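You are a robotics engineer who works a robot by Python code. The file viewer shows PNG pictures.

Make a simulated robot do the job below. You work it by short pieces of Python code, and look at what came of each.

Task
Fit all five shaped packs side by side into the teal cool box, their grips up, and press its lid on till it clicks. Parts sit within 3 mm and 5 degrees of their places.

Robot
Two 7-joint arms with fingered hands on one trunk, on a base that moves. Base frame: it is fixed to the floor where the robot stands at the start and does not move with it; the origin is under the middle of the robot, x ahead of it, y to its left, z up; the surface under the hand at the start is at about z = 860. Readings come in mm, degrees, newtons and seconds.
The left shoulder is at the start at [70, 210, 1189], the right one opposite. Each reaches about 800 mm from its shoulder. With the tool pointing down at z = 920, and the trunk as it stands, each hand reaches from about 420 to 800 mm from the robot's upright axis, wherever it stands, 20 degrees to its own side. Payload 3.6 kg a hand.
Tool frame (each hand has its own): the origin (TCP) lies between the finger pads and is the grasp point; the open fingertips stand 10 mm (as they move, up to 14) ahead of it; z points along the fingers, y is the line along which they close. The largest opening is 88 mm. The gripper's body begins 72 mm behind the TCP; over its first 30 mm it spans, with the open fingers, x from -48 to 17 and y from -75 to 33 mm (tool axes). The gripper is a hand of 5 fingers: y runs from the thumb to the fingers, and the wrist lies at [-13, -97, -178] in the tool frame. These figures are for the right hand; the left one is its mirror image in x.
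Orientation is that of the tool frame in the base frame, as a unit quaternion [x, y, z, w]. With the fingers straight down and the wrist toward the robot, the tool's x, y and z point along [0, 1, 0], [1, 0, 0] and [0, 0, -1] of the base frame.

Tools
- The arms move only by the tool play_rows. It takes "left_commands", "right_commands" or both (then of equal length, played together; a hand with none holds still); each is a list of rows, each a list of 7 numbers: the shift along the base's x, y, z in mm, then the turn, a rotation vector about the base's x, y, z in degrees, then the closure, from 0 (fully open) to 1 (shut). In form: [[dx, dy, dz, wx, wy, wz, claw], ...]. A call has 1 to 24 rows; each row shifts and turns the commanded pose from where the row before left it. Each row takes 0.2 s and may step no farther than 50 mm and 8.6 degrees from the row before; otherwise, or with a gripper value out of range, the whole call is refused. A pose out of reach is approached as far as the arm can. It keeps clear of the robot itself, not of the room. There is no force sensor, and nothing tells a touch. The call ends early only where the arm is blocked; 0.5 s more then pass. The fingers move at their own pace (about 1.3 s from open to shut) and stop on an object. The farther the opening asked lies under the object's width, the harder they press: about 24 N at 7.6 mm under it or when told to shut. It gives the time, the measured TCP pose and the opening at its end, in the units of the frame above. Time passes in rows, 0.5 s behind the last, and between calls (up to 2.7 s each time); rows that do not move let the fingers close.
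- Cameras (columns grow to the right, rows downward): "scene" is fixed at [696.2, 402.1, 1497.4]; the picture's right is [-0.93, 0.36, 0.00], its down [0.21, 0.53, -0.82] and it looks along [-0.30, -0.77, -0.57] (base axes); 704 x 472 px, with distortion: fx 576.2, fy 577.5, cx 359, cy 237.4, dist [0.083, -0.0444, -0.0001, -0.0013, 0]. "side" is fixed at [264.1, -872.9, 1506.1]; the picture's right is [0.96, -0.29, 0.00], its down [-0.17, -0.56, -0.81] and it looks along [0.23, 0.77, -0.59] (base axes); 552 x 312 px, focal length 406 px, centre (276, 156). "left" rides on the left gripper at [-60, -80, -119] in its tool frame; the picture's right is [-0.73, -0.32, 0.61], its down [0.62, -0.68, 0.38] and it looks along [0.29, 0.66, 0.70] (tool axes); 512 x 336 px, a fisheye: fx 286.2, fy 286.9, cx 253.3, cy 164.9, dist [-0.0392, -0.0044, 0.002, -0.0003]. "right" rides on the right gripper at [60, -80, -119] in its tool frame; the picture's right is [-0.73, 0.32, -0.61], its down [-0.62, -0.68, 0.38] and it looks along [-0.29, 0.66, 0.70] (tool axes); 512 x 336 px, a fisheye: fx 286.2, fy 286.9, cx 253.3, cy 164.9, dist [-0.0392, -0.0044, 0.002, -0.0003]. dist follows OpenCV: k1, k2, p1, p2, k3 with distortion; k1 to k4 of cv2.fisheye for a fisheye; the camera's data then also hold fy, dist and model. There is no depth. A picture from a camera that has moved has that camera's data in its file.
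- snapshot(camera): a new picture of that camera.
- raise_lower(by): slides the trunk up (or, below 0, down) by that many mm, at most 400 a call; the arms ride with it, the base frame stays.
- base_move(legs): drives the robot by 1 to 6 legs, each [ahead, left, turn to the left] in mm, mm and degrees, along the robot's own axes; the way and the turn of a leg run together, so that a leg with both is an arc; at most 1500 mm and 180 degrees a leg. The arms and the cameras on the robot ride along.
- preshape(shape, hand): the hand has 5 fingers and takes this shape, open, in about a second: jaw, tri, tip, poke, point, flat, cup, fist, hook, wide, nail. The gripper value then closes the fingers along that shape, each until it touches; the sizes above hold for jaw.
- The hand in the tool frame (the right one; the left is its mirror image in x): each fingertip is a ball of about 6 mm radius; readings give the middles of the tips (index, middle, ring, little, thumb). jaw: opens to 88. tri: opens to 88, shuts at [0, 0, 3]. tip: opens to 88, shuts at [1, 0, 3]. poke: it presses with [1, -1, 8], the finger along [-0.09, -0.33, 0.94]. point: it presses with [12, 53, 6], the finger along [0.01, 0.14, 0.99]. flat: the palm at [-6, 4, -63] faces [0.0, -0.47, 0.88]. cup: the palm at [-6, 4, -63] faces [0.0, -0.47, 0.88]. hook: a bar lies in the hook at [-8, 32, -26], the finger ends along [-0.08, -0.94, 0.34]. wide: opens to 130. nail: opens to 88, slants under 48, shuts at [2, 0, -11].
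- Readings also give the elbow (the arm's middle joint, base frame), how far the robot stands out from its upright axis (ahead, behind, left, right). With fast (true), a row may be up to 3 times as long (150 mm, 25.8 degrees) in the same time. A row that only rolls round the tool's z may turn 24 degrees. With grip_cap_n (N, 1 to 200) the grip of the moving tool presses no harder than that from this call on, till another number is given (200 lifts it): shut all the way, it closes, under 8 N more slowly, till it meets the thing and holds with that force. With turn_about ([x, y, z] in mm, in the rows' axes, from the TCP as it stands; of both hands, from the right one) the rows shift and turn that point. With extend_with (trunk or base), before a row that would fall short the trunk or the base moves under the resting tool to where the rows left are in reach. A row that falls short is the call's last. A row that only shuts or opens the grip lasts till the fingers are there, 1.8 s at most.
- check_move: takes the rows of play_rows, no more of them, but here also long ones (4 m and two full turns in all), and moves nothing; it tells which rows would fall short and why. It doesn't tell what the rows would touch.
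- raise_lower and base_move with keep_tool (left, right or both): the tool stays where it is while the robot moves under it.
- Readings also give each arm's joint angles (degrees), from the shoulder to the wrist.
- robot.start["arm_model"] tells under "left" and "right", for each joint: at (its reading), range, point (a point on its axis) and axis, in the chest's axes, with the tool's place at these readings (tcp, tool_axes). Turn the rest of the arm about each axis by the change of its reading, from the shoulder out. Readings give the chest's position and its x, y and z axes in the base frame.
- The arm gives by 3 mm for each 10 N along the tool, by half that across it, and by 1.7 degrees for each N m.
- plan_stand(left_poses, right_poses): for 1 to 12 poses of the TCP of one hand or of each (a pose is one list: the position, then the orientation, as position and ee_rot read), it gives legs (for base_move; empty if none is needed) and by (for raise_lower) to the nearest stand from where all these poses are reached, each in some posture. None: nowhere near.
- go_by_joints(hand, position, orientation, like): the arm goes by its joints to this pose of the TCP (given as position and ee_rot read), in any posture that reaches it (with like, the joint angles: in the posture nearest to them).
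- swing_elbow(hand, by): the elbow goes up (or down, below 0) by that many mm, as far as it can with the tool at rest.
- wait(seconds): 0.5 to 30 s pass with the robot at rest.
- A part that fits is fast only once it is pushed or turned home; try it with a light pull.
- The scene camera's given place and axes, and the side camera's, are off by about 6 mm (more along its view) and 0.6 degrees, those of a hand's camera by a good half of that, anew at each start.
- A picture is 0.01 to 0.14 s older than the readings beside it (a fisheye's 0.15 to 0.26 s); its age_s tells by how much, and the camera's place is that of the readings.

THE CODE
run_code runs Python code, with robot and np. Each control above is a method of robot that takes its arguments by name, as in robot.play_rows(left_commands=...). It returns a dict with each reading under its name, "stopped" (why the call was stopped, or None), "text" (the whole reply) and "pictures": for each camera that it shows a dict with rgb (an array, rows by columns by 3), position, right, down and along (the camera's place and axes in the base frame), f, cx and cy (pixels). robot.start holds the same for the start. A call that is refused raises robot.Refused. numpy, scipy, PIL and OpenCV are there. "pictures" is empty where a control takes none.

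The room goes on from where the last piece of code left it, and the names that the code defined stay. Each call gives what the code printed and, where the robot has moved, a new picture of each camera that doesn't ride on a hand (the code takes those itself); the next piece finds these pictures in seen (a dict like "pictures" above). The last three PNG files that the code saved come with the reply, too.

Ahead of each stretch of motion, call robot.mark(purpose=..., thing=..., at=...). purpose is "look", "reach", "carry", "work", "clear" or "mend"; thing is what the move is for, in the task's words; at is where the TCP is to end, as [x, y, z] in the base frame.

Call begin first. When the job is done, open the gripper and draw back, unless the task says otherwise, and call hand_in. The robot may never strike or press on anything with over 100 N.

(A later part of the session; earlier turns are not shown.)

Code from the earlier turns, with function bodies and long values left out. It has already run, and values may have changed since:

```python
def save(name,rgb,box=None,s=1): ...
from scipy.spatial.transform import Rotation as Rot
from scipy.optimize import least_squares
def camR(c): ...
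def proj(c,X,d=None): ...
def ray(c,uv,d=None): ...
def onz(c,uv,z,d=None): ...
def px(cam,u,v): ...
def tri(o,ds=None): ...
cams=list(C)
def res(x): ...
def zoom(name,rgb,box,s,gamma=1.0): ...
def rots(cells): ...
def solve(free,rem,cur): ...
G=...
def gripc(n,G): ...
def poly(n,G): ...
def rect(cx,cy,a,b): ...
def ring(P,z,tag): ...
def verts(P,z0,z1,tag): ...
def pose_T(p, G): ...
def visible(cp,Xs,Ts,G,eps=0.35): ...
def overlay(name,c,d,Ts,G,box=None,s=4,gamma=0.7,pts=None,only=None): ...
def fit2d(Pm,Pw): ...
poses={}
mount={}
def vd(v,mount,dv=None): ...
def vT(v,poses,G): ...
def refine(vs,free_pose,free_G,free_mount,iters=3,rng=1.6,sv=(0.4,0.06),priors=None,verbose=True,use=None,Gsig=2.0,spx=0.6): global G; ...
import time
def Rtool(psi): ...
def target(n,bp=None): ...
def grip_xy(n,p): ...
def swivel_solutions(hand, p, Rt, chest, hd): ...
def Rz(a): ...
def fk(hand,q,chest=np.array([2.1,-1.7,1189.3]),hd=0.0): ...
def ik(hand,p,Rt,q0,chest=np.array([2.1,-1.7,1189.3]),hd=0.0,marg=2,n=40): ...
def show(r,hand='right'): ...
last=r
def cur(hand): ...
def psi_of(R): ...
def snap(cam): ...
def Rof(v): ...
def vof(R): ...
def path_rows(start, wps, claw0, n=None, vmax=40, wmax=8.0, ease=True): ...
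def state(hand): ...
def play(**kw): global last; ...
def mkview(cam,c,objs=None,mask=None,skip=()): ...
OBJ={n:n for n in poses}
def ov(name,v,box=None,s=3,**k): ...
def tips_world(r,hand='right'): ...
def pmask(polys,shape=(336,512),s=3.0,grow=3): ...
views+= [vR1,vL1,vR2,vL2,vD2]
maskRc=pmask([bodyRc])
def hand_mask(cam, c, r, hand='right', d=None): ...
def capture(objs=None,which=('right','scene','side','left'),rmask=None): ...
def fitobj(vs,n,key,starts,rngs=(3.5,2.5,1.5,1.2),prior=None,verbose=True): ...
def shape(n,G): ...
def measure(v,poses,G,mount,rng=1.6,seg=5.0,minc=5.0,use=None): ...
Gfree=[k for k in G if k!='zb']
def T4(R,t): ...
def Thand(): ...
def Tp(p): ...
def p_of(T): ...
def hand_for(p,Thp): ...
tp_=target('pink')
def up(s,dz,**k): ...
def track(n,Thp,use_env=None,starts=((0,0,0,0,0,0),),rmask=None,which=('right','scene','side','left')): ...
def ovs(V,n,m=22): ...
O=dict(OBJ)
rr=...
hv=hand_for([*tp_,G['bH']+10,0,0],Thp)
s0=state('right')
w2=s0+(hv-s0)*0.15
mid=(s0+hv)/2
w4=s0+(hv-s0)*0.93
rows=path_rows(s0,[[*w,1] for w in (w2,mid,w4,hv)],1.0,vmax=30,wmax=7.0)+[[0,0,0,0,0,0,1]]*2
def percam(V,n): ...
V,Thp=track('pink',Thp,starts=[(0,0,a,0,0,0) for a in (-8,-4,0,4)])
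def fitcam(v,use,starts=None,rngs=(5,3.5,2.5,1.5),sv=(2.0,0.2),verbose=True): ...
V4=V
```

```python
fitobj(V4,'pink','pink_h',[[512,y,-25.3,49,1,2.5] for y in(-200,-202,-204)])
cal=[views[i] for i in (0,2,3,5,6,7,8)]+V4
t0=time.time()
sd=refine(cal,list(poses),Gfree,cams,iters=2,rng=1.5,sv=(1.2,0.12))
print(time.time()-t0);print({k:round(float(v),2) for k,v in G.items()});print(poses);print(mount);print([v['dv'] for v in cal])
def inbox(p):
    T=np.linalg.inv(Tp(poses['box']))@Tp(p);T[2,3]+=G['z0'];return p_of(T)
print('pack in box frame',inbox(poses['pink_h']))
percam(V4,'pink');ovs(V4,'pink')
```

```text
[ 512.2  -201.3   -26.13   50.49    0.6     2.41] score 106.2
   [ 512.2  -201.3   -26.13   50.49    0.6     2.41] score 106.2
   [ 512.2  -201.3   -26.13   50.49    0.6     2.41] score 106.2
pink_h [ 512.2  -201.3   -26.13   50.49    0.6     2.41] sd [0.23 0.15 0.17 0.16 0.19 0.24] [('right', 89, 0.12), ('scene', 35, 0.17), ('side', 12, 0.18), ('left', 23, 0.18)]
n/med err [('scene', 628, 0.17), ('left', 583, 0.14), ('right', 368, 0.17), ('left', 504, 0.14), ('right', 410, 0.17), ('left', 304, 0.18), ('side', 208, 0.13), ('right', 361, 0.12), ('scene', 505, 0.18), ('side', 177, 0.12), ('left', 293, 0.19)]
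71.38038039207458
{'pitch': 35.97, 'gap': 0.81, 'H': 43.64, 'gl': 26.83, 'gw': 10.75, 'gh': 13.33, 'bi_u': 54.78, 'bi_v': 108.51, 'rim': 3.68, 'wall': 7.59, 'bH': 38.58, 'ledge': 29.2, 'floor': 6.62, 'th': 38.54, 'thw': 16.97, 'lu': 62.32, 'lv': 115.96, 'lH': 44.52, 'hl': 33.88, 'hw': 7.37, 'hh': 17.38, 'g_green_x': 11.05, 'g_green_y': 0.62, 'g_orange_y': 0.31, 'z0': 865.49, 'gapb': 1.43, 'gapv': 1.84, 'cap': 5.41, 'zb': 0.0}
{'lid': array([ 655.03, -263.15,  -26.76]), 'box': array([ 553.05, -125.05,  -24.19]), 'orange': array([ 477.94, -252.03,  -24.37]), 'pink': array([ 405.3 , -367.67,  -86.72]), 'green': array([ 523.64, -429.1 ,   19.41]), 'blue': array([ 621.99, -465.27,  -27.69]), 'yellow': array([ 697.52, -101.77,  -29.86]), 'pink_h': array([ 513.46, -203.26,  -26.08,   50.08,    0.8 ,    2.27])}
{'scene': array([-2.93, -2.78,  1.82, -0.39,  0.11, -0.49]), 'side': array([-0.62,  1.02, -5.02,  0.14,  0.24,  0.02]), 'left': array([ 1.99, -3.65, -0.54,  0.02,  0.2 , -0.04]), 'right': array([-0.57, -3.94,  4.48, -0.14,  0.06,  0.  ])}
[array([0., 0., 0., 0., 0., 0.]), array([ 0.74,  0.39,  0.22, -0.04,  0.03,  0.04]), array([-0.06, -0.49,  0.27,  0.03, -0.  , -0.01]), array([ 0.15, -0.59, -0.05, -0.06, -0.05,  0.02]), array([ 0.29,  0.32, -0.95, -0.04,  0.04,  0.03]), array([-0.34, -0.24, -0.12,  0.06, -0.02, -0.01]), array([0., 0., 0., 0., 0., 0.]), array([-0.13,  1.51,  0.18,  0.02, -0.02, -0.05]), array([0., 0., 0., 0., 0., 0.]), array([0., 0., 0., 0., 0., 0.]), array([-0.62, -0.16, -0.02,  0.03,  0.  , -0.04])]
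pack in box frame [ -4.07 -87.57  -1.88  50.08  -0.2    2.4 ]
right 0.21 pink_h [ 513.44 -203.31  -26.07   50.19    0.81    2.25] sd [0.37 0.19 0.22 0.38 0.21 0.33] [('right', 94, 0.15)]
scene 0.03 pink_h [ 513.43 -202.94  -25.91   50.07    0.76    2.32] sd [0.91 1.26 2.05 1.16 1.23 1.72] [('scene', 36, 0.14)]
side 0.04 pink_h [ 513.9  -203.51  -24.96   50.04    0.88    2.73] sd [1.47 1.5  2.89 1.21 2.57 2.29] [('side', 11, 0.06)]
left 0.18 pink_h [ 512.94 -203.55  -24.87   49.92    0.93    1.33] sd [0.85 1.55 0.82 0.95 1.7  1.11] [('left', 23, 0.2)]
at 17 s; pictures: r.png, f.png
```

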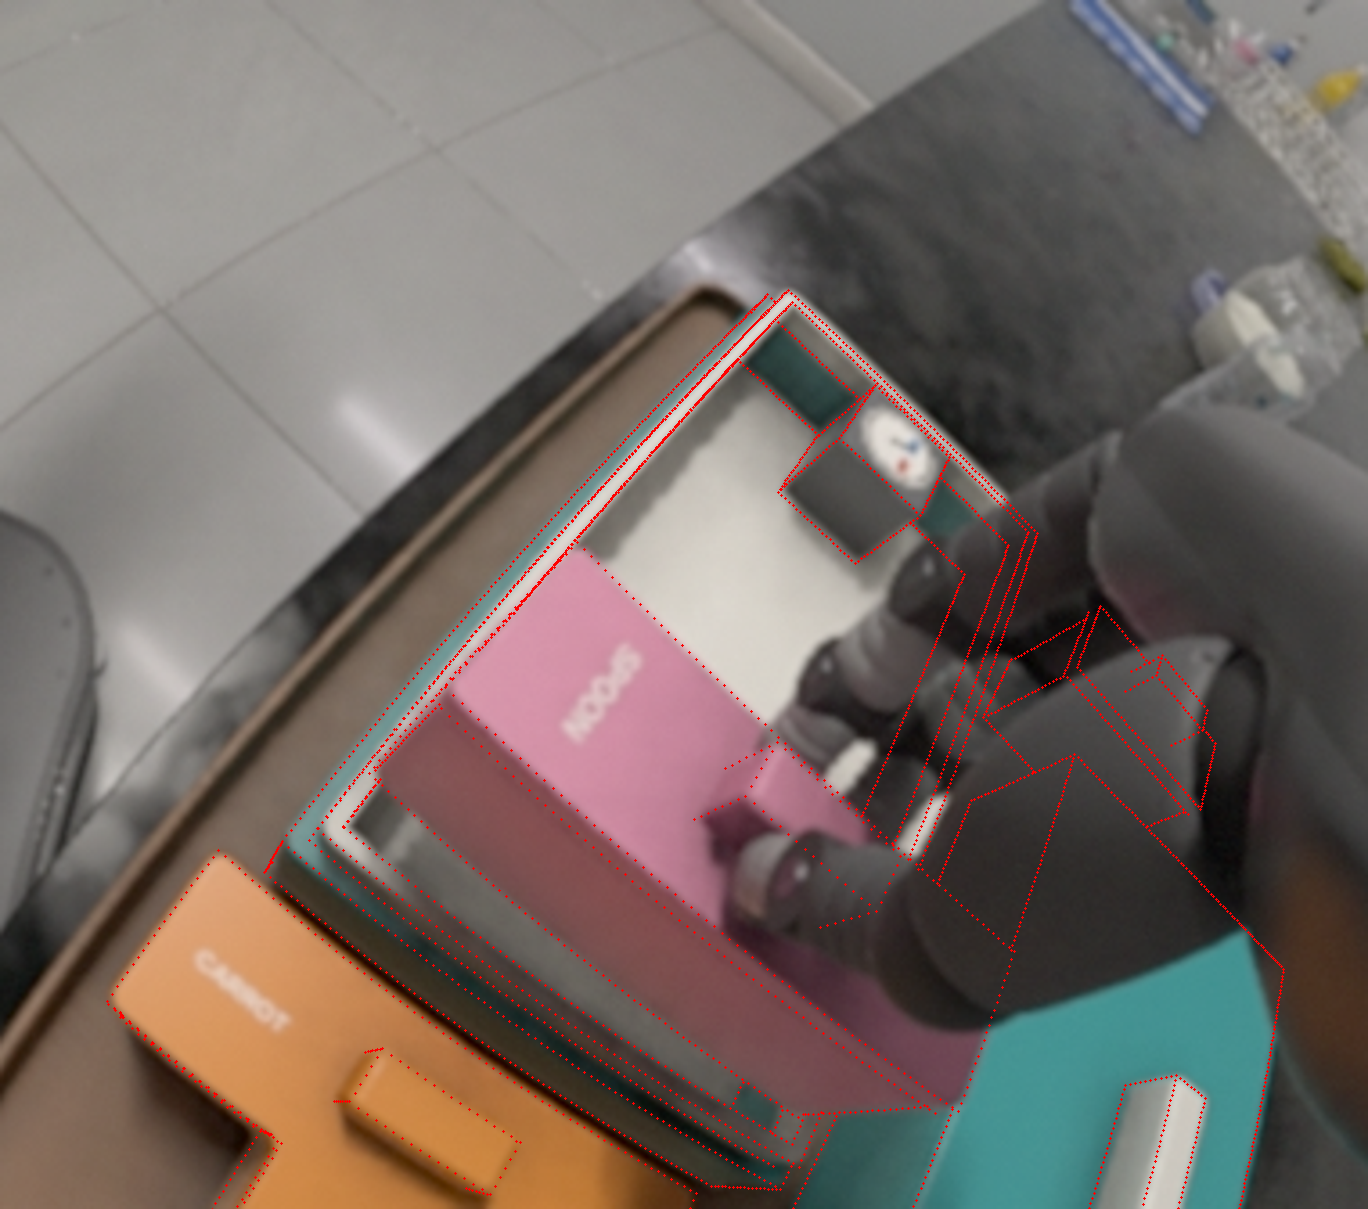

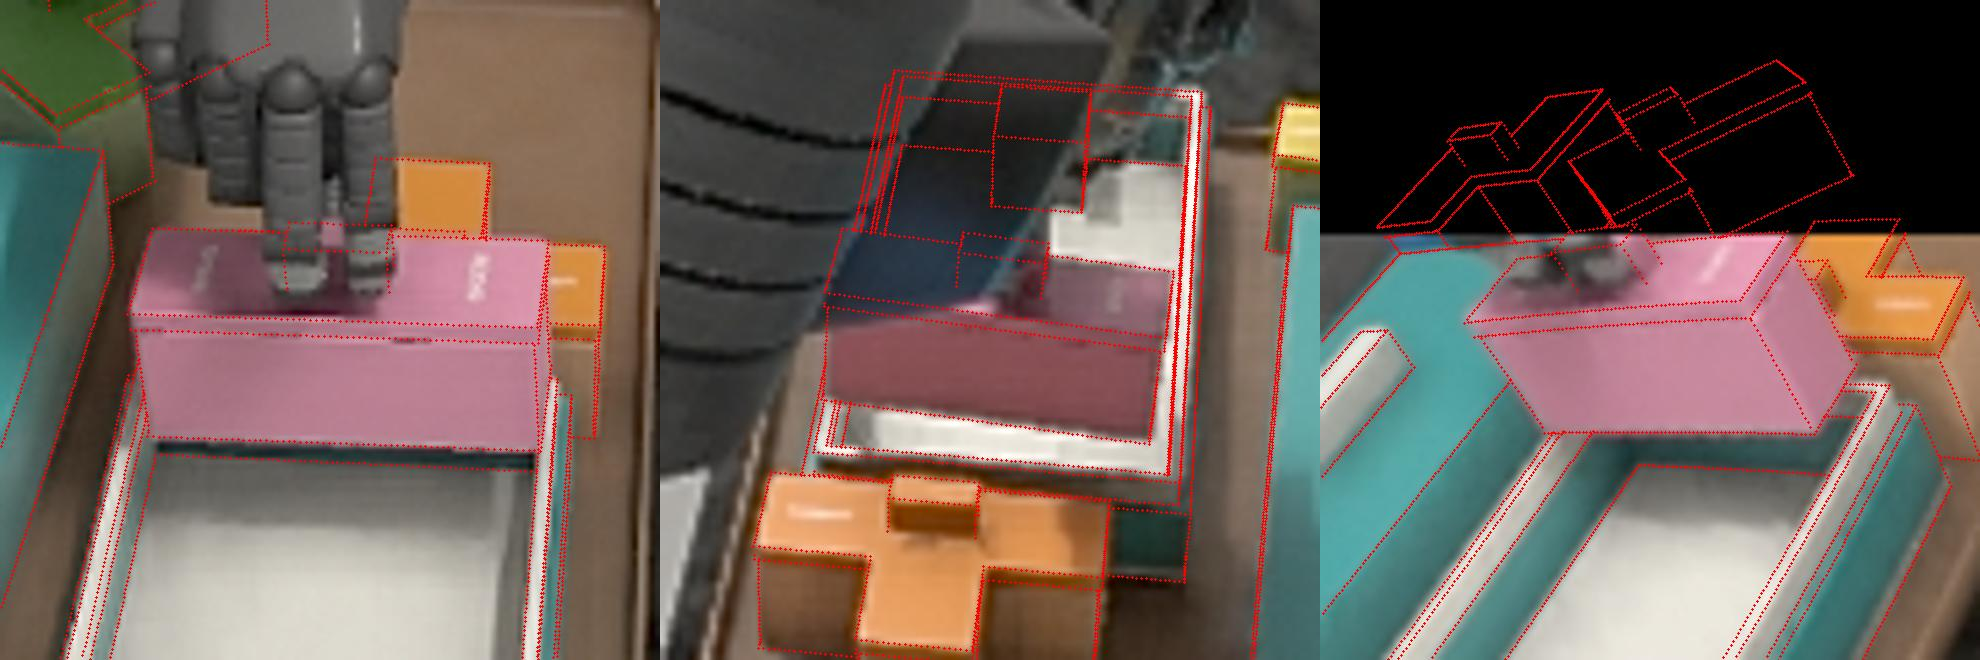

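```python
def frombox(q):
    T=Tp(q);T[2,3]-=G['z0'];return p_of(Tp(poses['box'])@T)
def pack_rows(n,wps,ns,claw=1.0):
    global Thp
    Thp=np.linalg.inv(Thand())@Tp(poses[n+'_h']);s=state('right');rows=[]
    for w,k in zip(wps,ns):
        h=hand_for(frombox(np.array(w,float)),Thp)
        for i in range(k):
            a=s+(h-s)*i/k;b=s+(h-s)*(i+1)/k
            rows.append([*(b[:3]-a[:3]),*np.degrees(Rot.from_matrix(Rof(b[3:6])@Rof(a[3:6]).T).as_rotvec()),claw])
        s=h
    print('hand to',s)
    return [[round(float(x),3) for x in r_] for r_ in rows],s
def track(n,Thp,starts=((0,0,0,0,0,0),),rmask=None,which=('right','scene','side','left'),env=None,dv0=None):
    global DV
    key=n+'_h';poses[key]=p_of(Thand()@Thp);O=dict(OBJ);O[n]=key
    V=capture(O,which,rmask)
    env=[k for k in OBJ if k!=n] if env is None else env
    for v in V:
        if v['cam']=='right': fitcam(v,env,starts=None if dv0 is None else [dv0,np.zeros(6)],rngs=(5,3.5,2.5,1.5) if dv0 is None else (3,2,1.5))
        if v['cam']=='left': fitcam(v,env,starts=[V4[3]['dv']],rngs=(2,1.5),sv=(1,0.12),verbose=False)
    p0=poses[key].copy()
    fitobj(V,n,key,[p0+np.array(s) for s in starts],verbose=False,rngs=(5,3.5,2.5,1.5,1.2) if len(starts)>1 else (3.5,2.5,1.5,1.2))
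    print('in box frame',inbox(poses[key]))
    return V,np.linalg.inv(Thand())@Tp(poses[key])
Z=[[0,0,0,0,0,0,1]]
rows,h=pack_rows('pink',[[0,-88.6,0,44,0,0],[0,-88.8,0,33,0,0]],[2,2])
robot.mark(purpose='carry',thing='pink pack',at=list(h[:3]))
play(right_commands=rows+Z)
V,Thp=track('pink',Thp,dv0=V4[0]['dv'],starts=[(0,0,a,0,0,0) for a in (-2,0,2)]);percam(V,'pink');ovs(V,'pink')
```

```text
hand to [ 517.71 -204.8   952.7    71.44    2.55   -2.08]
t 18.7 stopped None
right [ 516.4 -202.9  955.8] psi 71.50 tilt [ 2.57 -2.04] open 5.6 q [68.3, 55.0, -102.7, 106.7, 85.0, -26.8, -26.8]
  tips [[4.1, 6.7, 2.8], [-9.5, 9.2, 3.7], [-22.1, -3.8, -55.3], [-30.8, -5.2, -59.5], [-2.9, -9.2, 0.8]]
  base [73.6, -72.1, -0.1] chest [80.3, -68.4, 1340.5]
right dv [-1.49  1.97  2.33 -0.18 -0.1  -0.06] score 143 n 267 med 0.18
pink_h [ 513.57 -205.74  -15.     36.4    -1.28    5.9 ] sd [0.17 0.2  0.16 0.24 0.23 0.26] [('right', 99, 0.2), ('scene', 28, 0.65), ('side', 14, 0.2), ('left', 22, 0.26)]
in box frame [ -2.95 -89.79   9.19  36.4   -3.59   4.86]
right 0.21 pink_h [ 513.57 -206.01  -14.96   36.89   -1.36    5.77] sd [0.19 0.24 0.18 0.4  0.23 0.29] [('right', 104, 0.22)]
scene 0.03 pink_h [ 513.37 -203.51  -14.     35.24    0.32    5.19] sd [1.02 1.18 1.79 1.15 1.02 1.62] [('scene', 41, 0.18)]
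side 0.04 pink_h [ 513.38 -205.46  -15.84   36.47   -1.35    6.11] sd [1.19 1.46 3.27 1.23 2.6  2.27] [('side', 14, 0.14)]
left 0.18 pink_h [ 513.08 -205.97  -13.06   36.3    -1.39    5.09] sd [0.87 1.53 1.05 0.94 1.68 1.  ] [('left', 25, 0.2)]
at 19 s; pictures: scene, side, r.png, f.png
```

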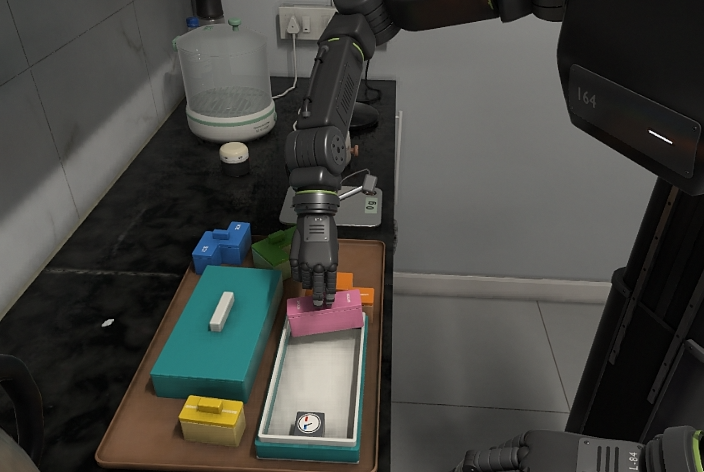

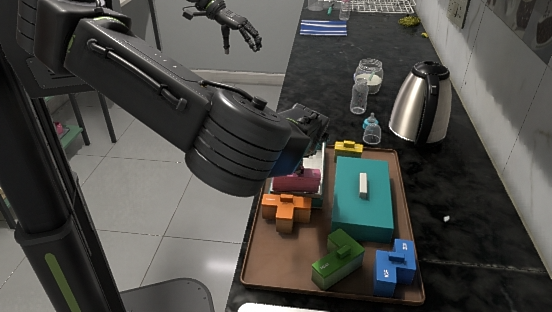

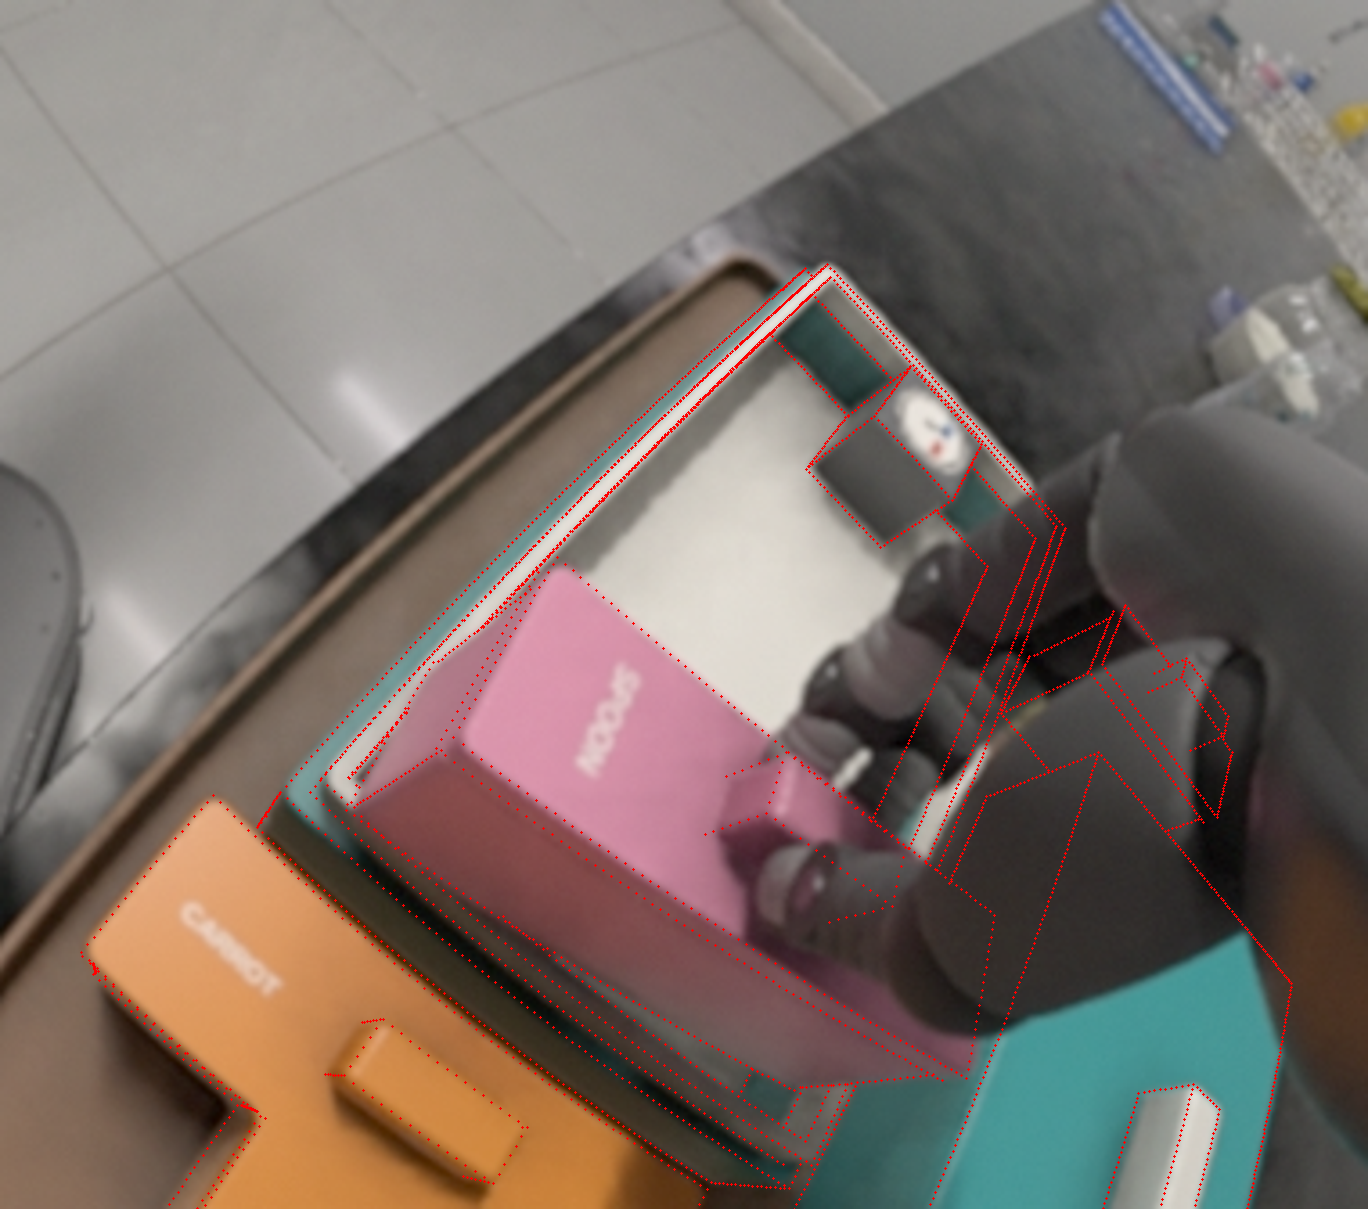

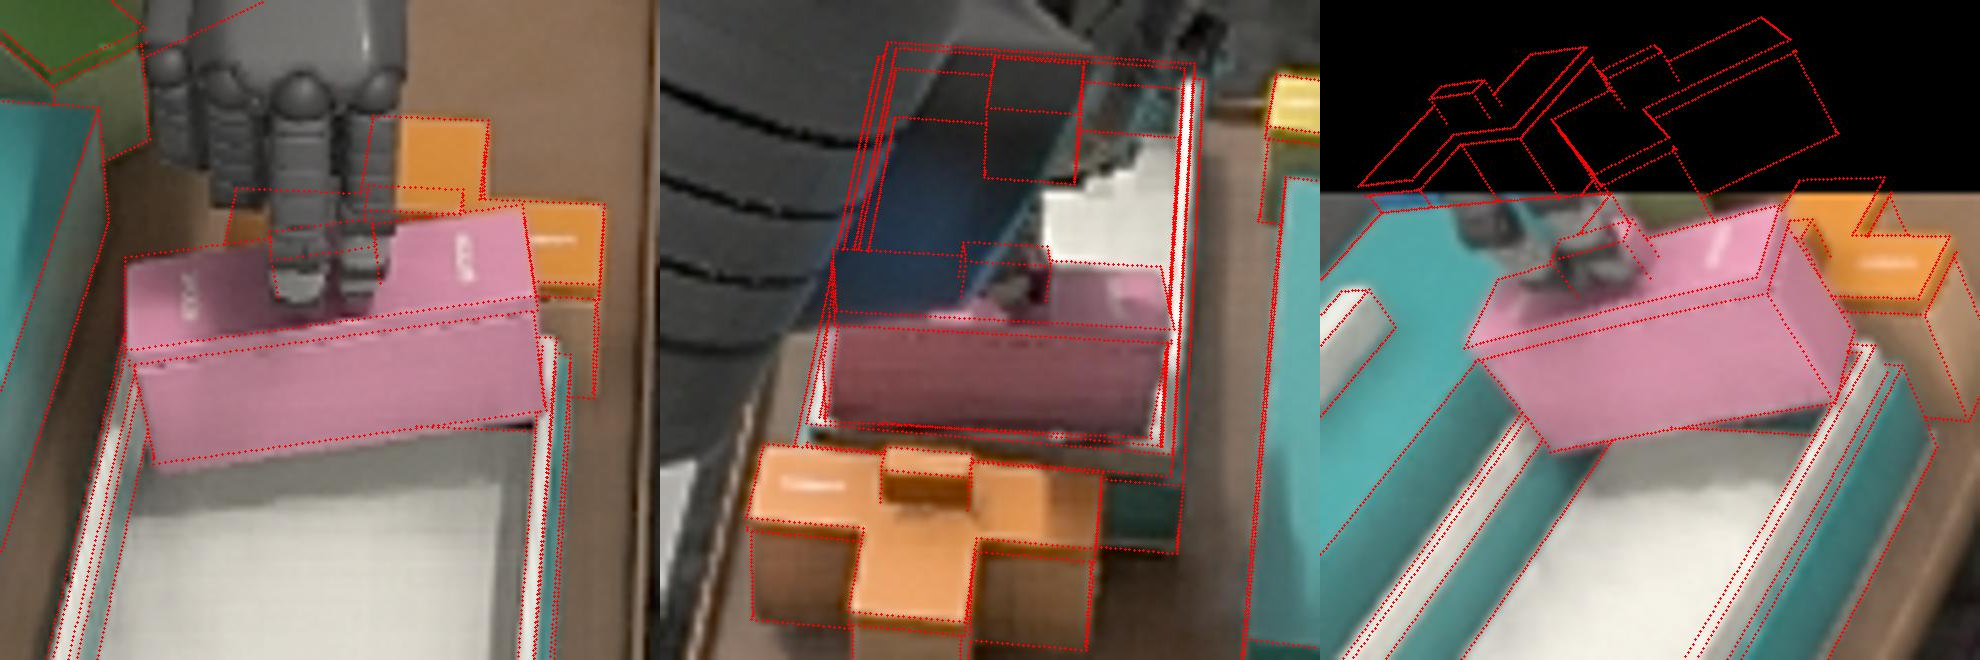

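```python
robot.mark(purpose='mend',thing='pink pack',at=[518,-203,965])
play(right_commands=[[0.3,0.8,6,0,0,0,1],[0.3,0.7,6,0,0,0,1]]+Z*2,grip_cap_n=10)
def tipyaw(r=None):
    t=np.array((r or last)['right_fingertips']);return -np.degrees(np.arctan2(t[0,1]-t[1,1],t[0,0]-t[1,0]))
print('tipyaw',tipyaw())
V,Thp=track('pink',Thp,dv0=V4[0]['dv'],starts=[(0,0,a,0,0,b) for a in (-14,-10,-6,-2,2) for b in (0,-3)]);percam(V,'pink');ovs(V,'pink')
```

```text
t 20.2 stopped None
right [ 517.8 -203.3  965.8] psi 71.73 tilt [ 2.46 -2.02] open 6.6 q [69.3, 55.8, -102.1, 108.3, 84.5, -28.3, -25.4]
  tips [[7.1, 6.5, 3.0], [-7.1, 8.4, 2.7], [-22.1, -3.8, -55.3], [-30.8, -5.2, -59.5], [-2.4, -13.2, 2.8]]
  base [73.6, -72.1, -0.1] chest [78.8, -68.6, 1338.8]
tipyaw 7.621071309297049
right dv [ 0.76  0.77 -0.08 -0.21 -0.03 -0.08] score 158 n 257 med 0.15
pink_h [ 516.06 -205.16  -10.37   45.64    0.28    1.48] sd [0.18 0.18 0.16 0.18 0.25 0.28] [('right', 91, 0.25), ('scene', 34, 0.29), ('side', 14, 0.27), ('left', 25, 0.38)]
in box frame [ -0.91 -88.24  13.82  45.64  -0.35   1.47]
right 0.22 pink_h [ 515.88 -205.48   -9.65   45.82    0.27    3.08] sd [0.19 0.21 0.18 0.39 0.21 0.26] [('right', 96, 0.18)]
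scene 0.04 pink_h [ 515.78 -204.4   -11.54   45.5     1.41    1.67] sd [1.08 1.17 1.79 1.14 1.01 1.56] [('scene', 35, 0.11)]
side 0.02 pink_h [ 516.24 -205.18  -11.52   45.67    0.48    2.04] sd [1.24 1.41 2.97 1.19 2.57 2.35] [('side', 14, 0.12)]
left 0.19 pink_h [ 515.3  -205.69   -9.33   45.69    0.21    1.72] sd [0.77 1.49 1.   0.94 1.69 0.88] [('left', 25, 0.09)]
at 20 s; pictures: scene, side, r.png, f.png
```

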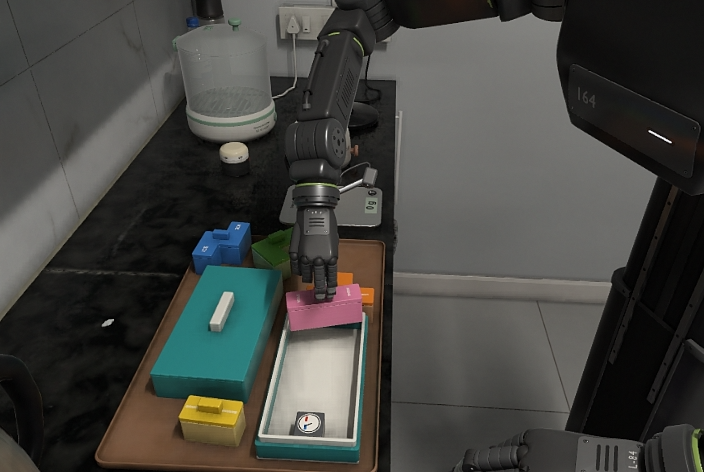

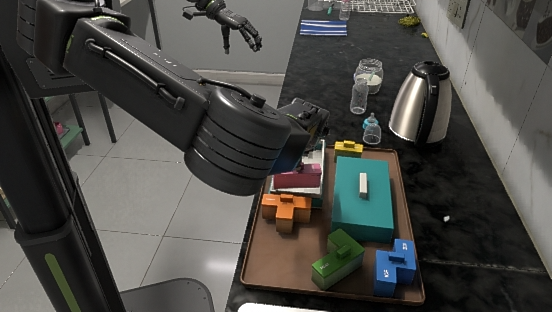

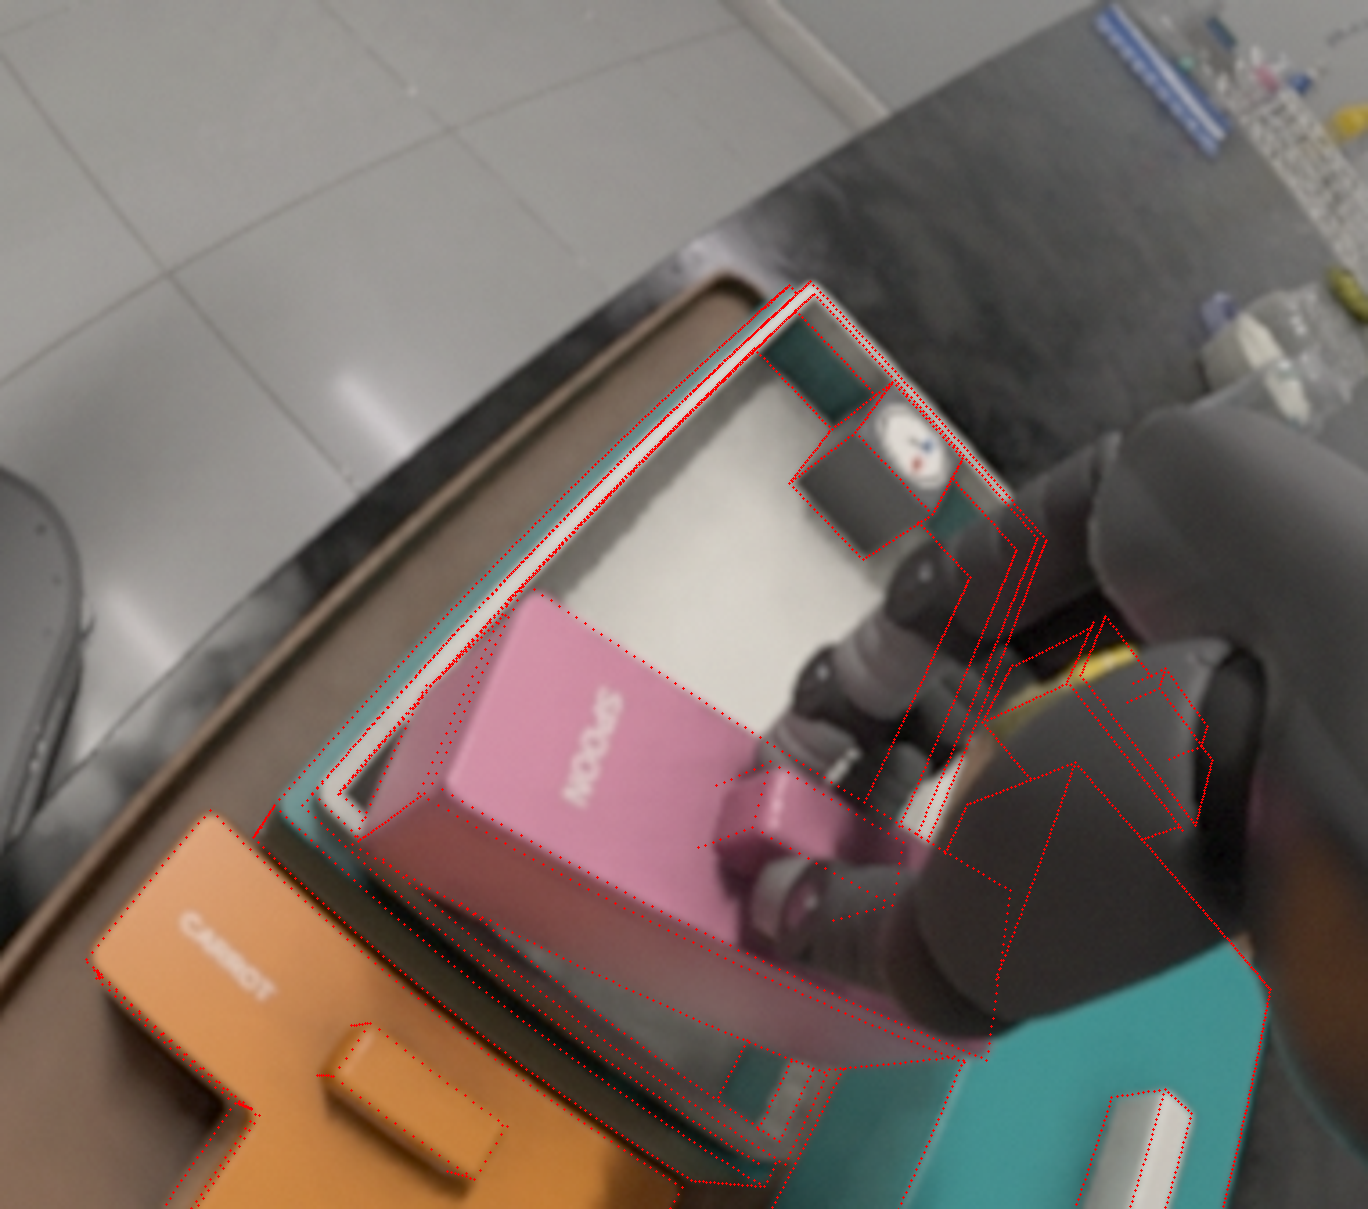

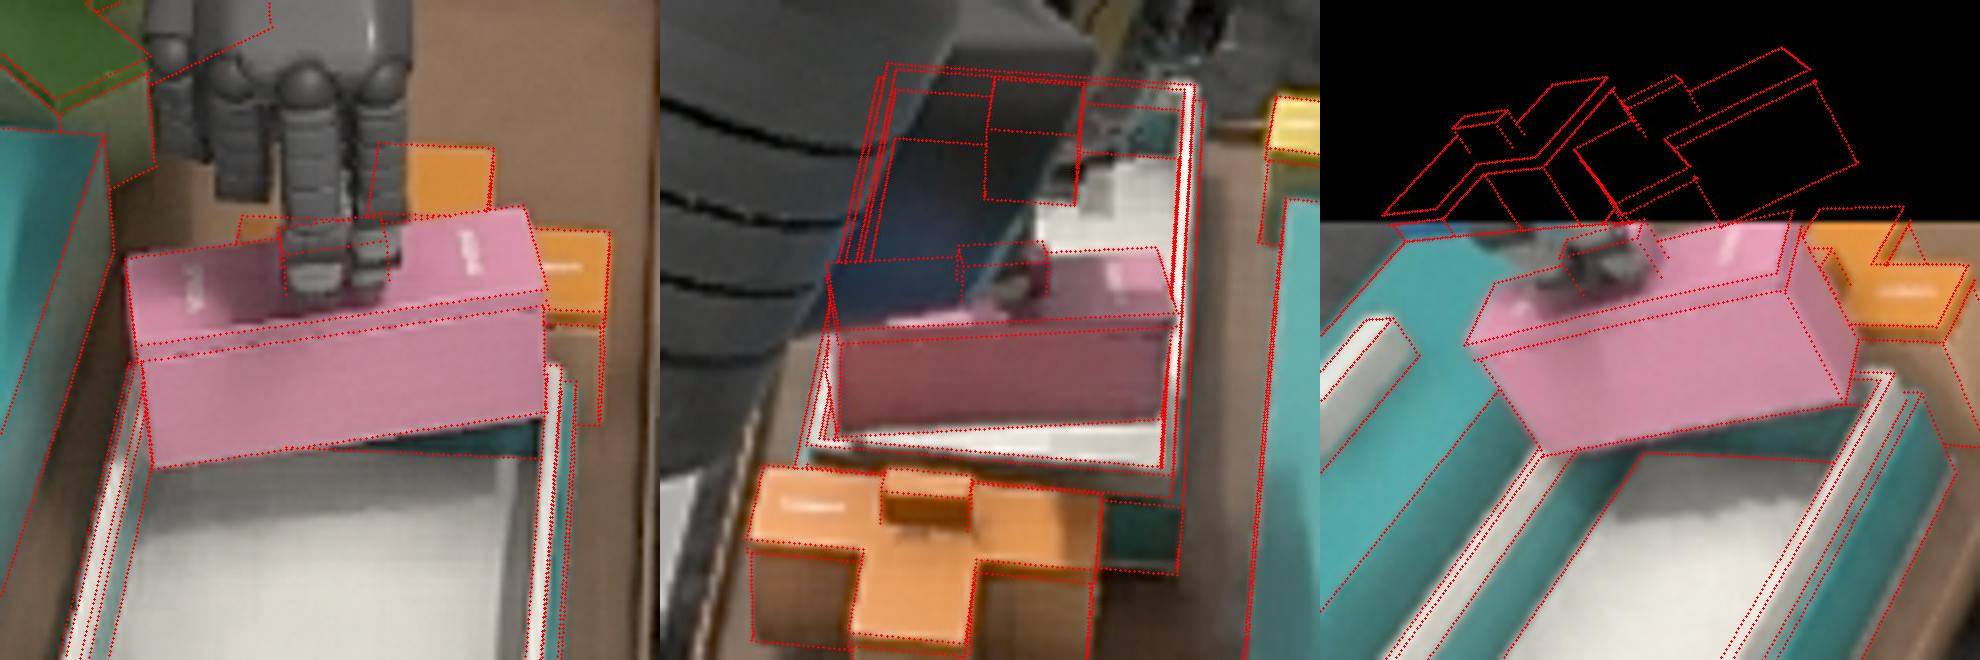

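```python
def quick(n,V):
    key=n+'_h';out=[]
    for v0 in V[:2]:
        c=snap(v0['cam']);v=dict(cam=v0['cam'],c=c,objs=v0['objs'],mask=v0['mask'],dv=v0['dv'],skip=())
        p0=poses[key].copy();p0[2]=p0[2]+((psi_of(cur('right')[1])-90+tipyaw()-p0[2]+90)%180-90)
        print('   ',v['cam'],round(c['age_s'],2),end=' ');fitobj([v],n,key,[p0+[0,0,a,0,0,0] for a in(-4,0,4)],verbose=False,rngs=(5,3.5,2.5,1.5),prior=(p0,np.array([2,2,6,1.5,3,3])))
for i in range(3):
    last=robot.wait(seconds=0.5);print(last['t'],last['right_position'],last['right_opening'],[last['right_fingertips'][k] for k in(0,1,4)],'tipyaw %.1f'%tipyaw())
    quick('pink',V)
```

```text
20.7 [517.8, -203.2, 965.8] 6.5 [[7.1, 6.5, 3.0], [-7.1, 8.4, 2.7], [-1.9, -12.1, 1.8]] tipyaw 7.6
    right 0.23 pink_h [ 515.13 -204.22  -11.91   45.53    1.52    3.18] sd [0.18 0.22 0.17 0.38 0.21 0.27] [('right', 110, 0.31)]
    scene 0.05 pink_h [ 514.8  -204.12  -11.81   45.35    1.8     2.67] sd [1.01 1.16 1.77 1.13 1.   1.52] [('scene', 37, 0.14)]
21.2 [517.8, -203.2, 965.8] 6.9 [[7.6, 7.0, 2.6], [-7.1, 8.4, 2.7], [-0.3, -11.7, 2.6]] tipyaw 5.4
    right 0.21 pink_h [ 515.13 -203.91  -15.32   45.75    1.54    1.69] sd [0.2  0.28 0.17 0.42 0.25 0.32] [('right', 103, 0.31)]
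    scene 0.02 pink_h [ 514.64 -203.54  -15.08   45.79    1.54    2.65] sd [0.97 1.16 1.66 1.1  1.02 1.42] [('scene', 38, 0.15)]
21.7 [517.8, -203.2, 965.8] 6.9 [[7.6, 7.0, 2.6], [-7.1, 8.4, 2.7], [0.0, -11.6, 1.4]] tipyaw 5.4
    right 0.21 pink_h [ 515.17 -203.94  -15.54   45.8     1.49    1.55] sd [0.2  0.28 0.18 0.41 0.26 0.31] [('right', 103, 0.24)]
    scene 0.03 pink_h [ 514.72 -203.26  -16.39   45.88    1.45    2.01] sd [1.01 1.19 1.8  1.12 1.02 1.51] [('scene', 36, 0.14)]
at 22 s; pictures: scene, side
```

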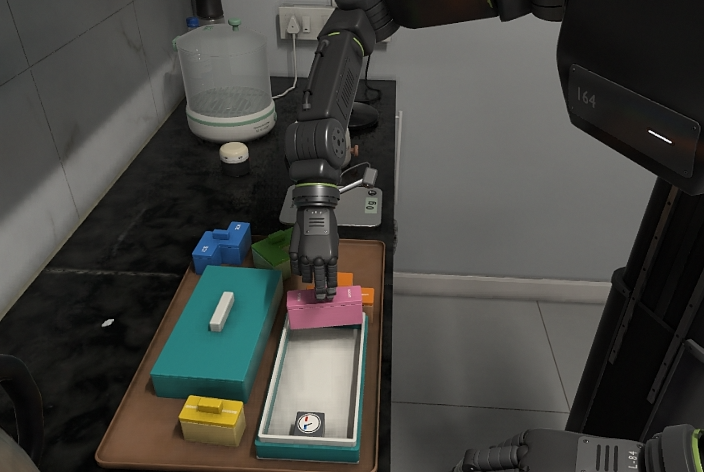

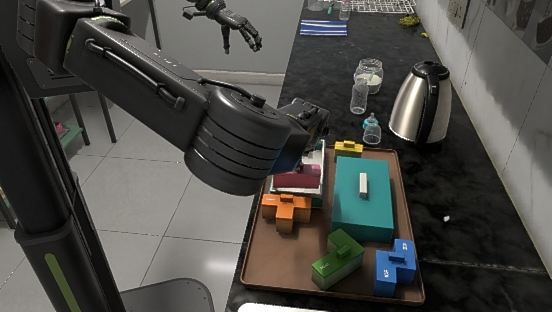

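```python
poses['pink_h']=np.array([515.0,-203.7,-16.2,45.8,1.5,1.7])
rows,h=pack_rows('pink',[[0,-85,0,41,0,0]],[3])
robot.mark(purpose='carry',thing='pink pack',at=list(h[:3]))
play(right_commands=rows+Z);print('tipyaw',tipyaw())
V,Thp=track('pink',Thp,dv0=V[0]['dv'],starts=[(0,0,a,0,0,0) for a in (-4,0,4)]);percam(V,'pink');ovs(V,'pink')
```

```text
hand to [ 519.66 -200.84  961.03   63.77    0.44   -3.82]
t 22.8 stopped None
right [ 519.8 -199.3  961.8] psi 63.80 tilt [ 0.59 -4.02] open 6.9 q [66.1, 55.9, -99.9, 111.8, 62.1, -29.0, -0.8]
  tips [[7.6, 7.0, 2.6], [-7.1, 8.4, 2.7], [-22.1, -3.8, -55.3], [-30.8, -5.2, -59.5], [0.0, -11.6, 1.4]]
  base [73.6, -72.1, -0.1] chest [78.7, -68.6, 1338.8]
tipyaw 5.440332031005508
right dv [ 1.44  0.82  0.27 -0.23  0.04  0.16] score 209 n 364 med 0.17
pink_h [ 518.96 -202.23  -27.01   41.73    0.59   -0.12] sd [0.15 0.16 0.15 0.17 0.22 0.24] [('right', 101, 0.2), ('scene', 34, 0.2), ('side', 12, 0.11), ('left', 25, 0.24)]
in box frame [  0.53 -84.37  -2.81  41.73   0.58   0.13]
right 0.23 pink_h [ 518.98 -202.29  -27.07   41.92    0.5    -0.33] sd [0.21 0.22 0.19 0.38 0.23 0.31] [('right', 101, 0.22)]
scene 0.04 pink_h [ 518.97 -201.62  -27.23   41.78    1.1    -0.11] sd [0.81 1.26 1.96 1.17 1.22 1.62] [('scene', 34, 0.16)]
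side 0.02 pink_h [ 518.88 -202.39  -26.9    41.61    0.59   -0.14] sd [1.9  1.6  3.37 1.21 2.58 2.61] [('side', 12, 0.05)]
left 0.2 pink_h [ 518.45 -202.84  -25.88   41.63    0.35   -0.2 ] sd [0.91 1.51 0.94 0.96 1.78 1.11] [('left', 27, 0.23)]
at 23 s; pictures: scene, side, r.png, f.png
```

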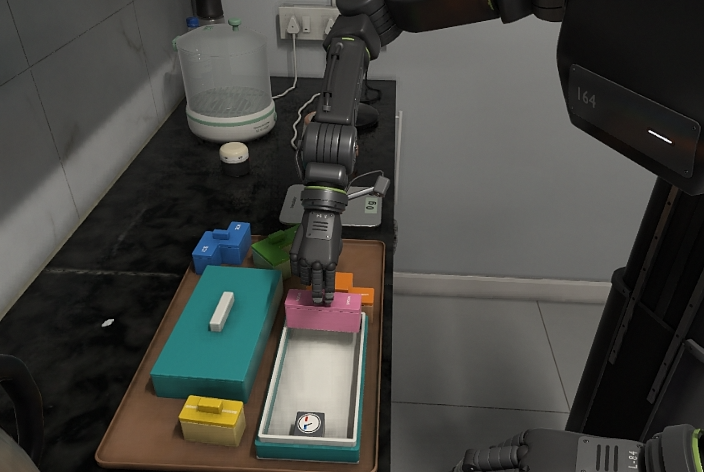

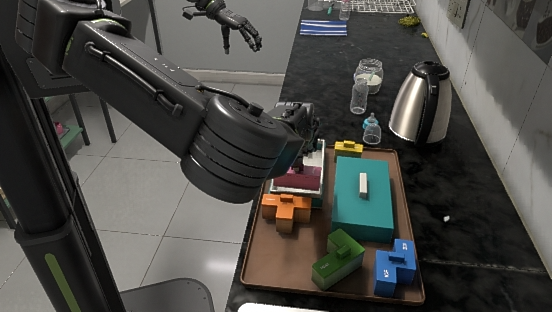

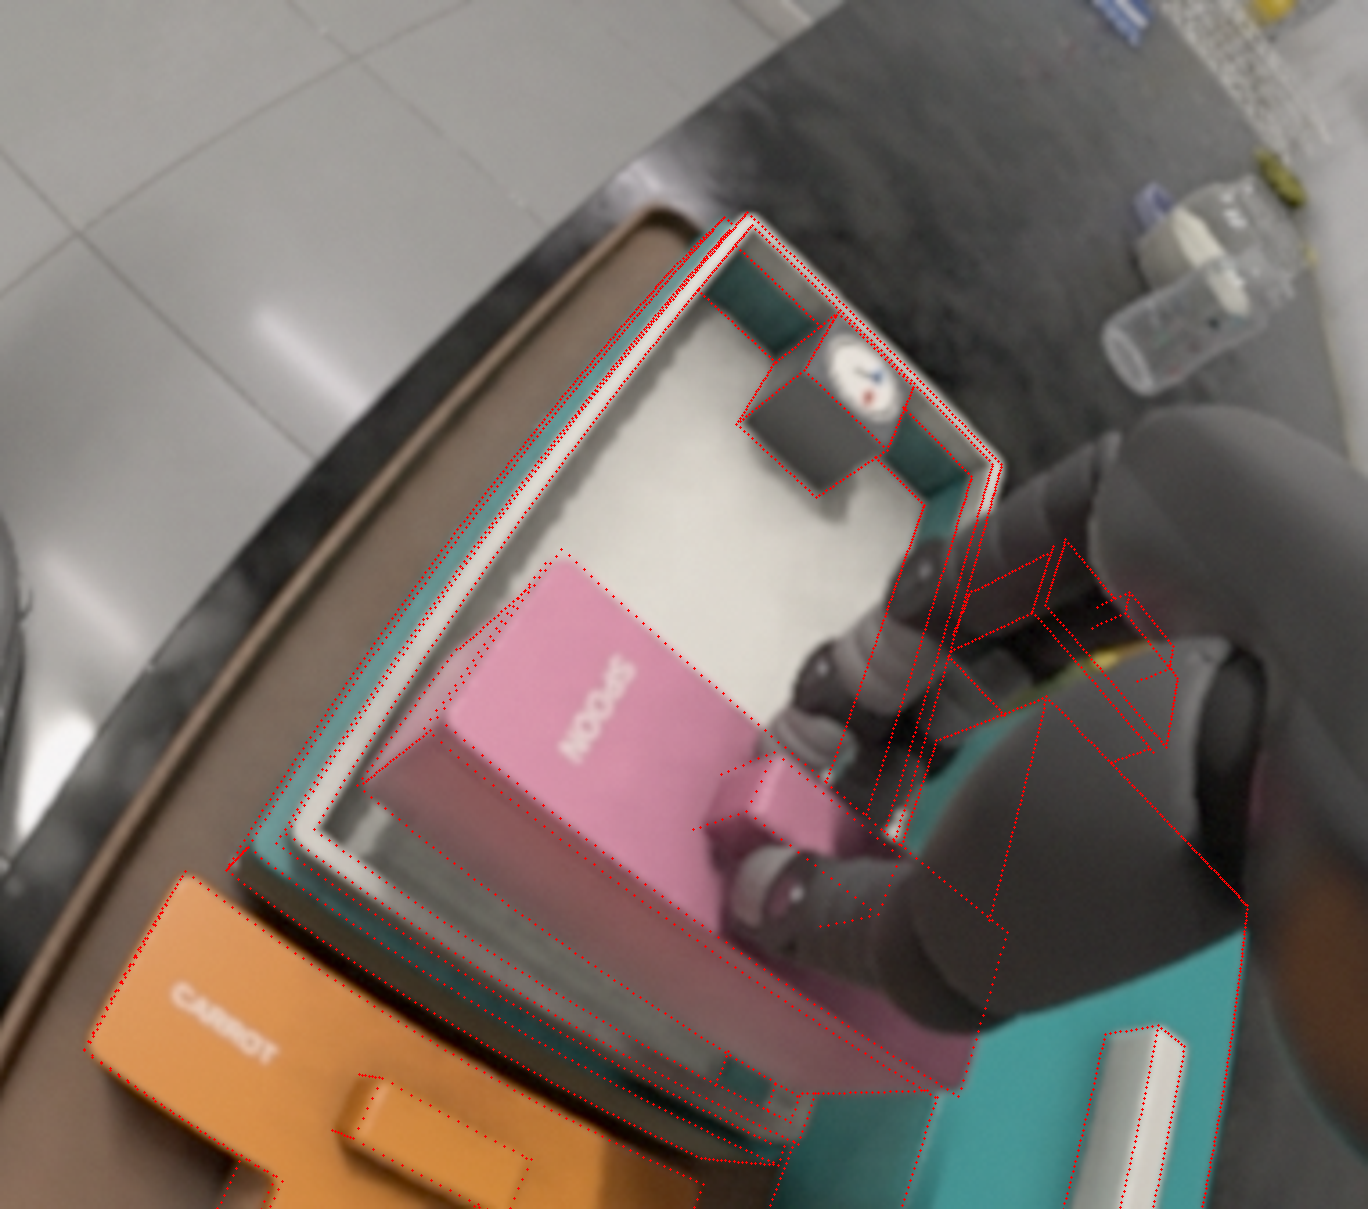

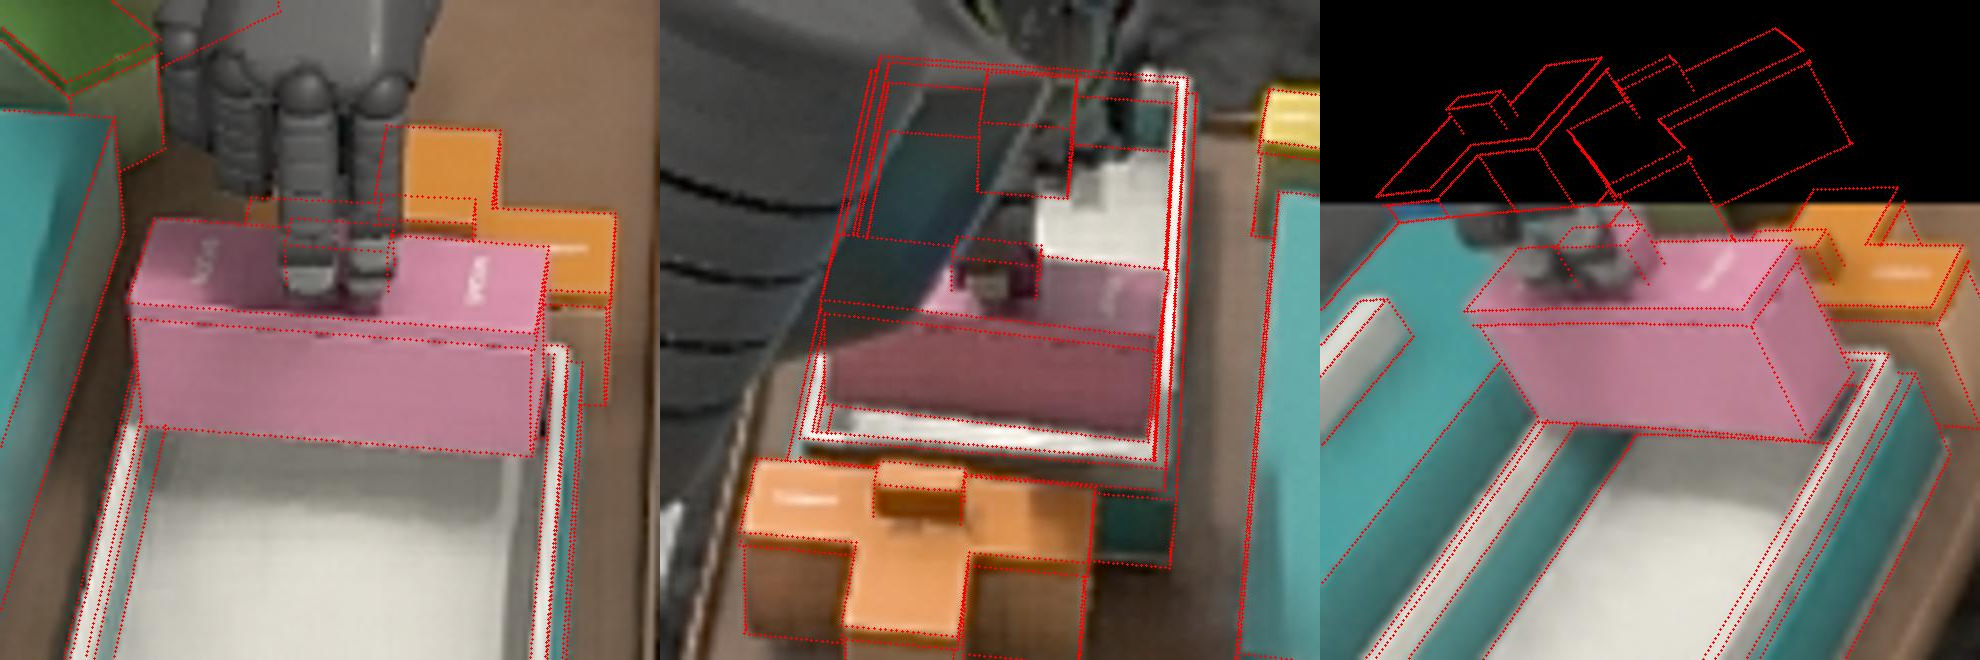

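```python
rows,h=pack_rows('pink',[[0,-84.5,0.3,37,0,0],[0,-86,0.3,26,0,0]],[1,2])
robot.mark(purpose='carry',thing='pink pack',at=list(h[:3]))
play(right_commands=rows+Z);print('tipyaw',tipyaw())
V,Thp=track('pink',Thp,dv0=V[0]['dv'],starts=[(0,0,a,0,0,0) for a in (-3,0,3)]);ovs(V,'pink')
```

```text
hand to [ 518.57 -199.96  946.03   66.87    0.22   -3.9 ]
t 24.2 stopped None
right [ 518.  -200.5  945.1] psi 66.85 tilt [ 0.39 -3.82] open 6.9 q [68.0, 54.3, -104.0, 109.0, 66.6, -26.1, -6.9]
  tips [[7.6, 7.0, 2.6], [-7.1, 8.4, 2.7], [-22.1, -3.8, -55.3], [-30.8, -5.2, -59.5], [0.0, -11.6, 1.4]]
  base [73.6, -72.1, -0.1] chest [79.5, -67.9, 1336.5]
tipyaw 5.440332031005508
right dv [ 0.28  1.35 -0.04 -0.17 -0.09  0.02] score 203 n 331 med 0.16
pink_h [ 516.14 -204.24  -23.85   24.89   -0.99    2.26] sd [0.14 0.13 0.16 0.24 0.18 0.23] [('right', 100, 0.22), ('scene', 33, 0.38), ('side', 5, 0.42), ('left', 22, 0.37)]
in box frame [ -1.22 -87.36   0.35  24.89  -1.82   1.65]
at 24 s; pictures: scene, side, r.png, f.png
```

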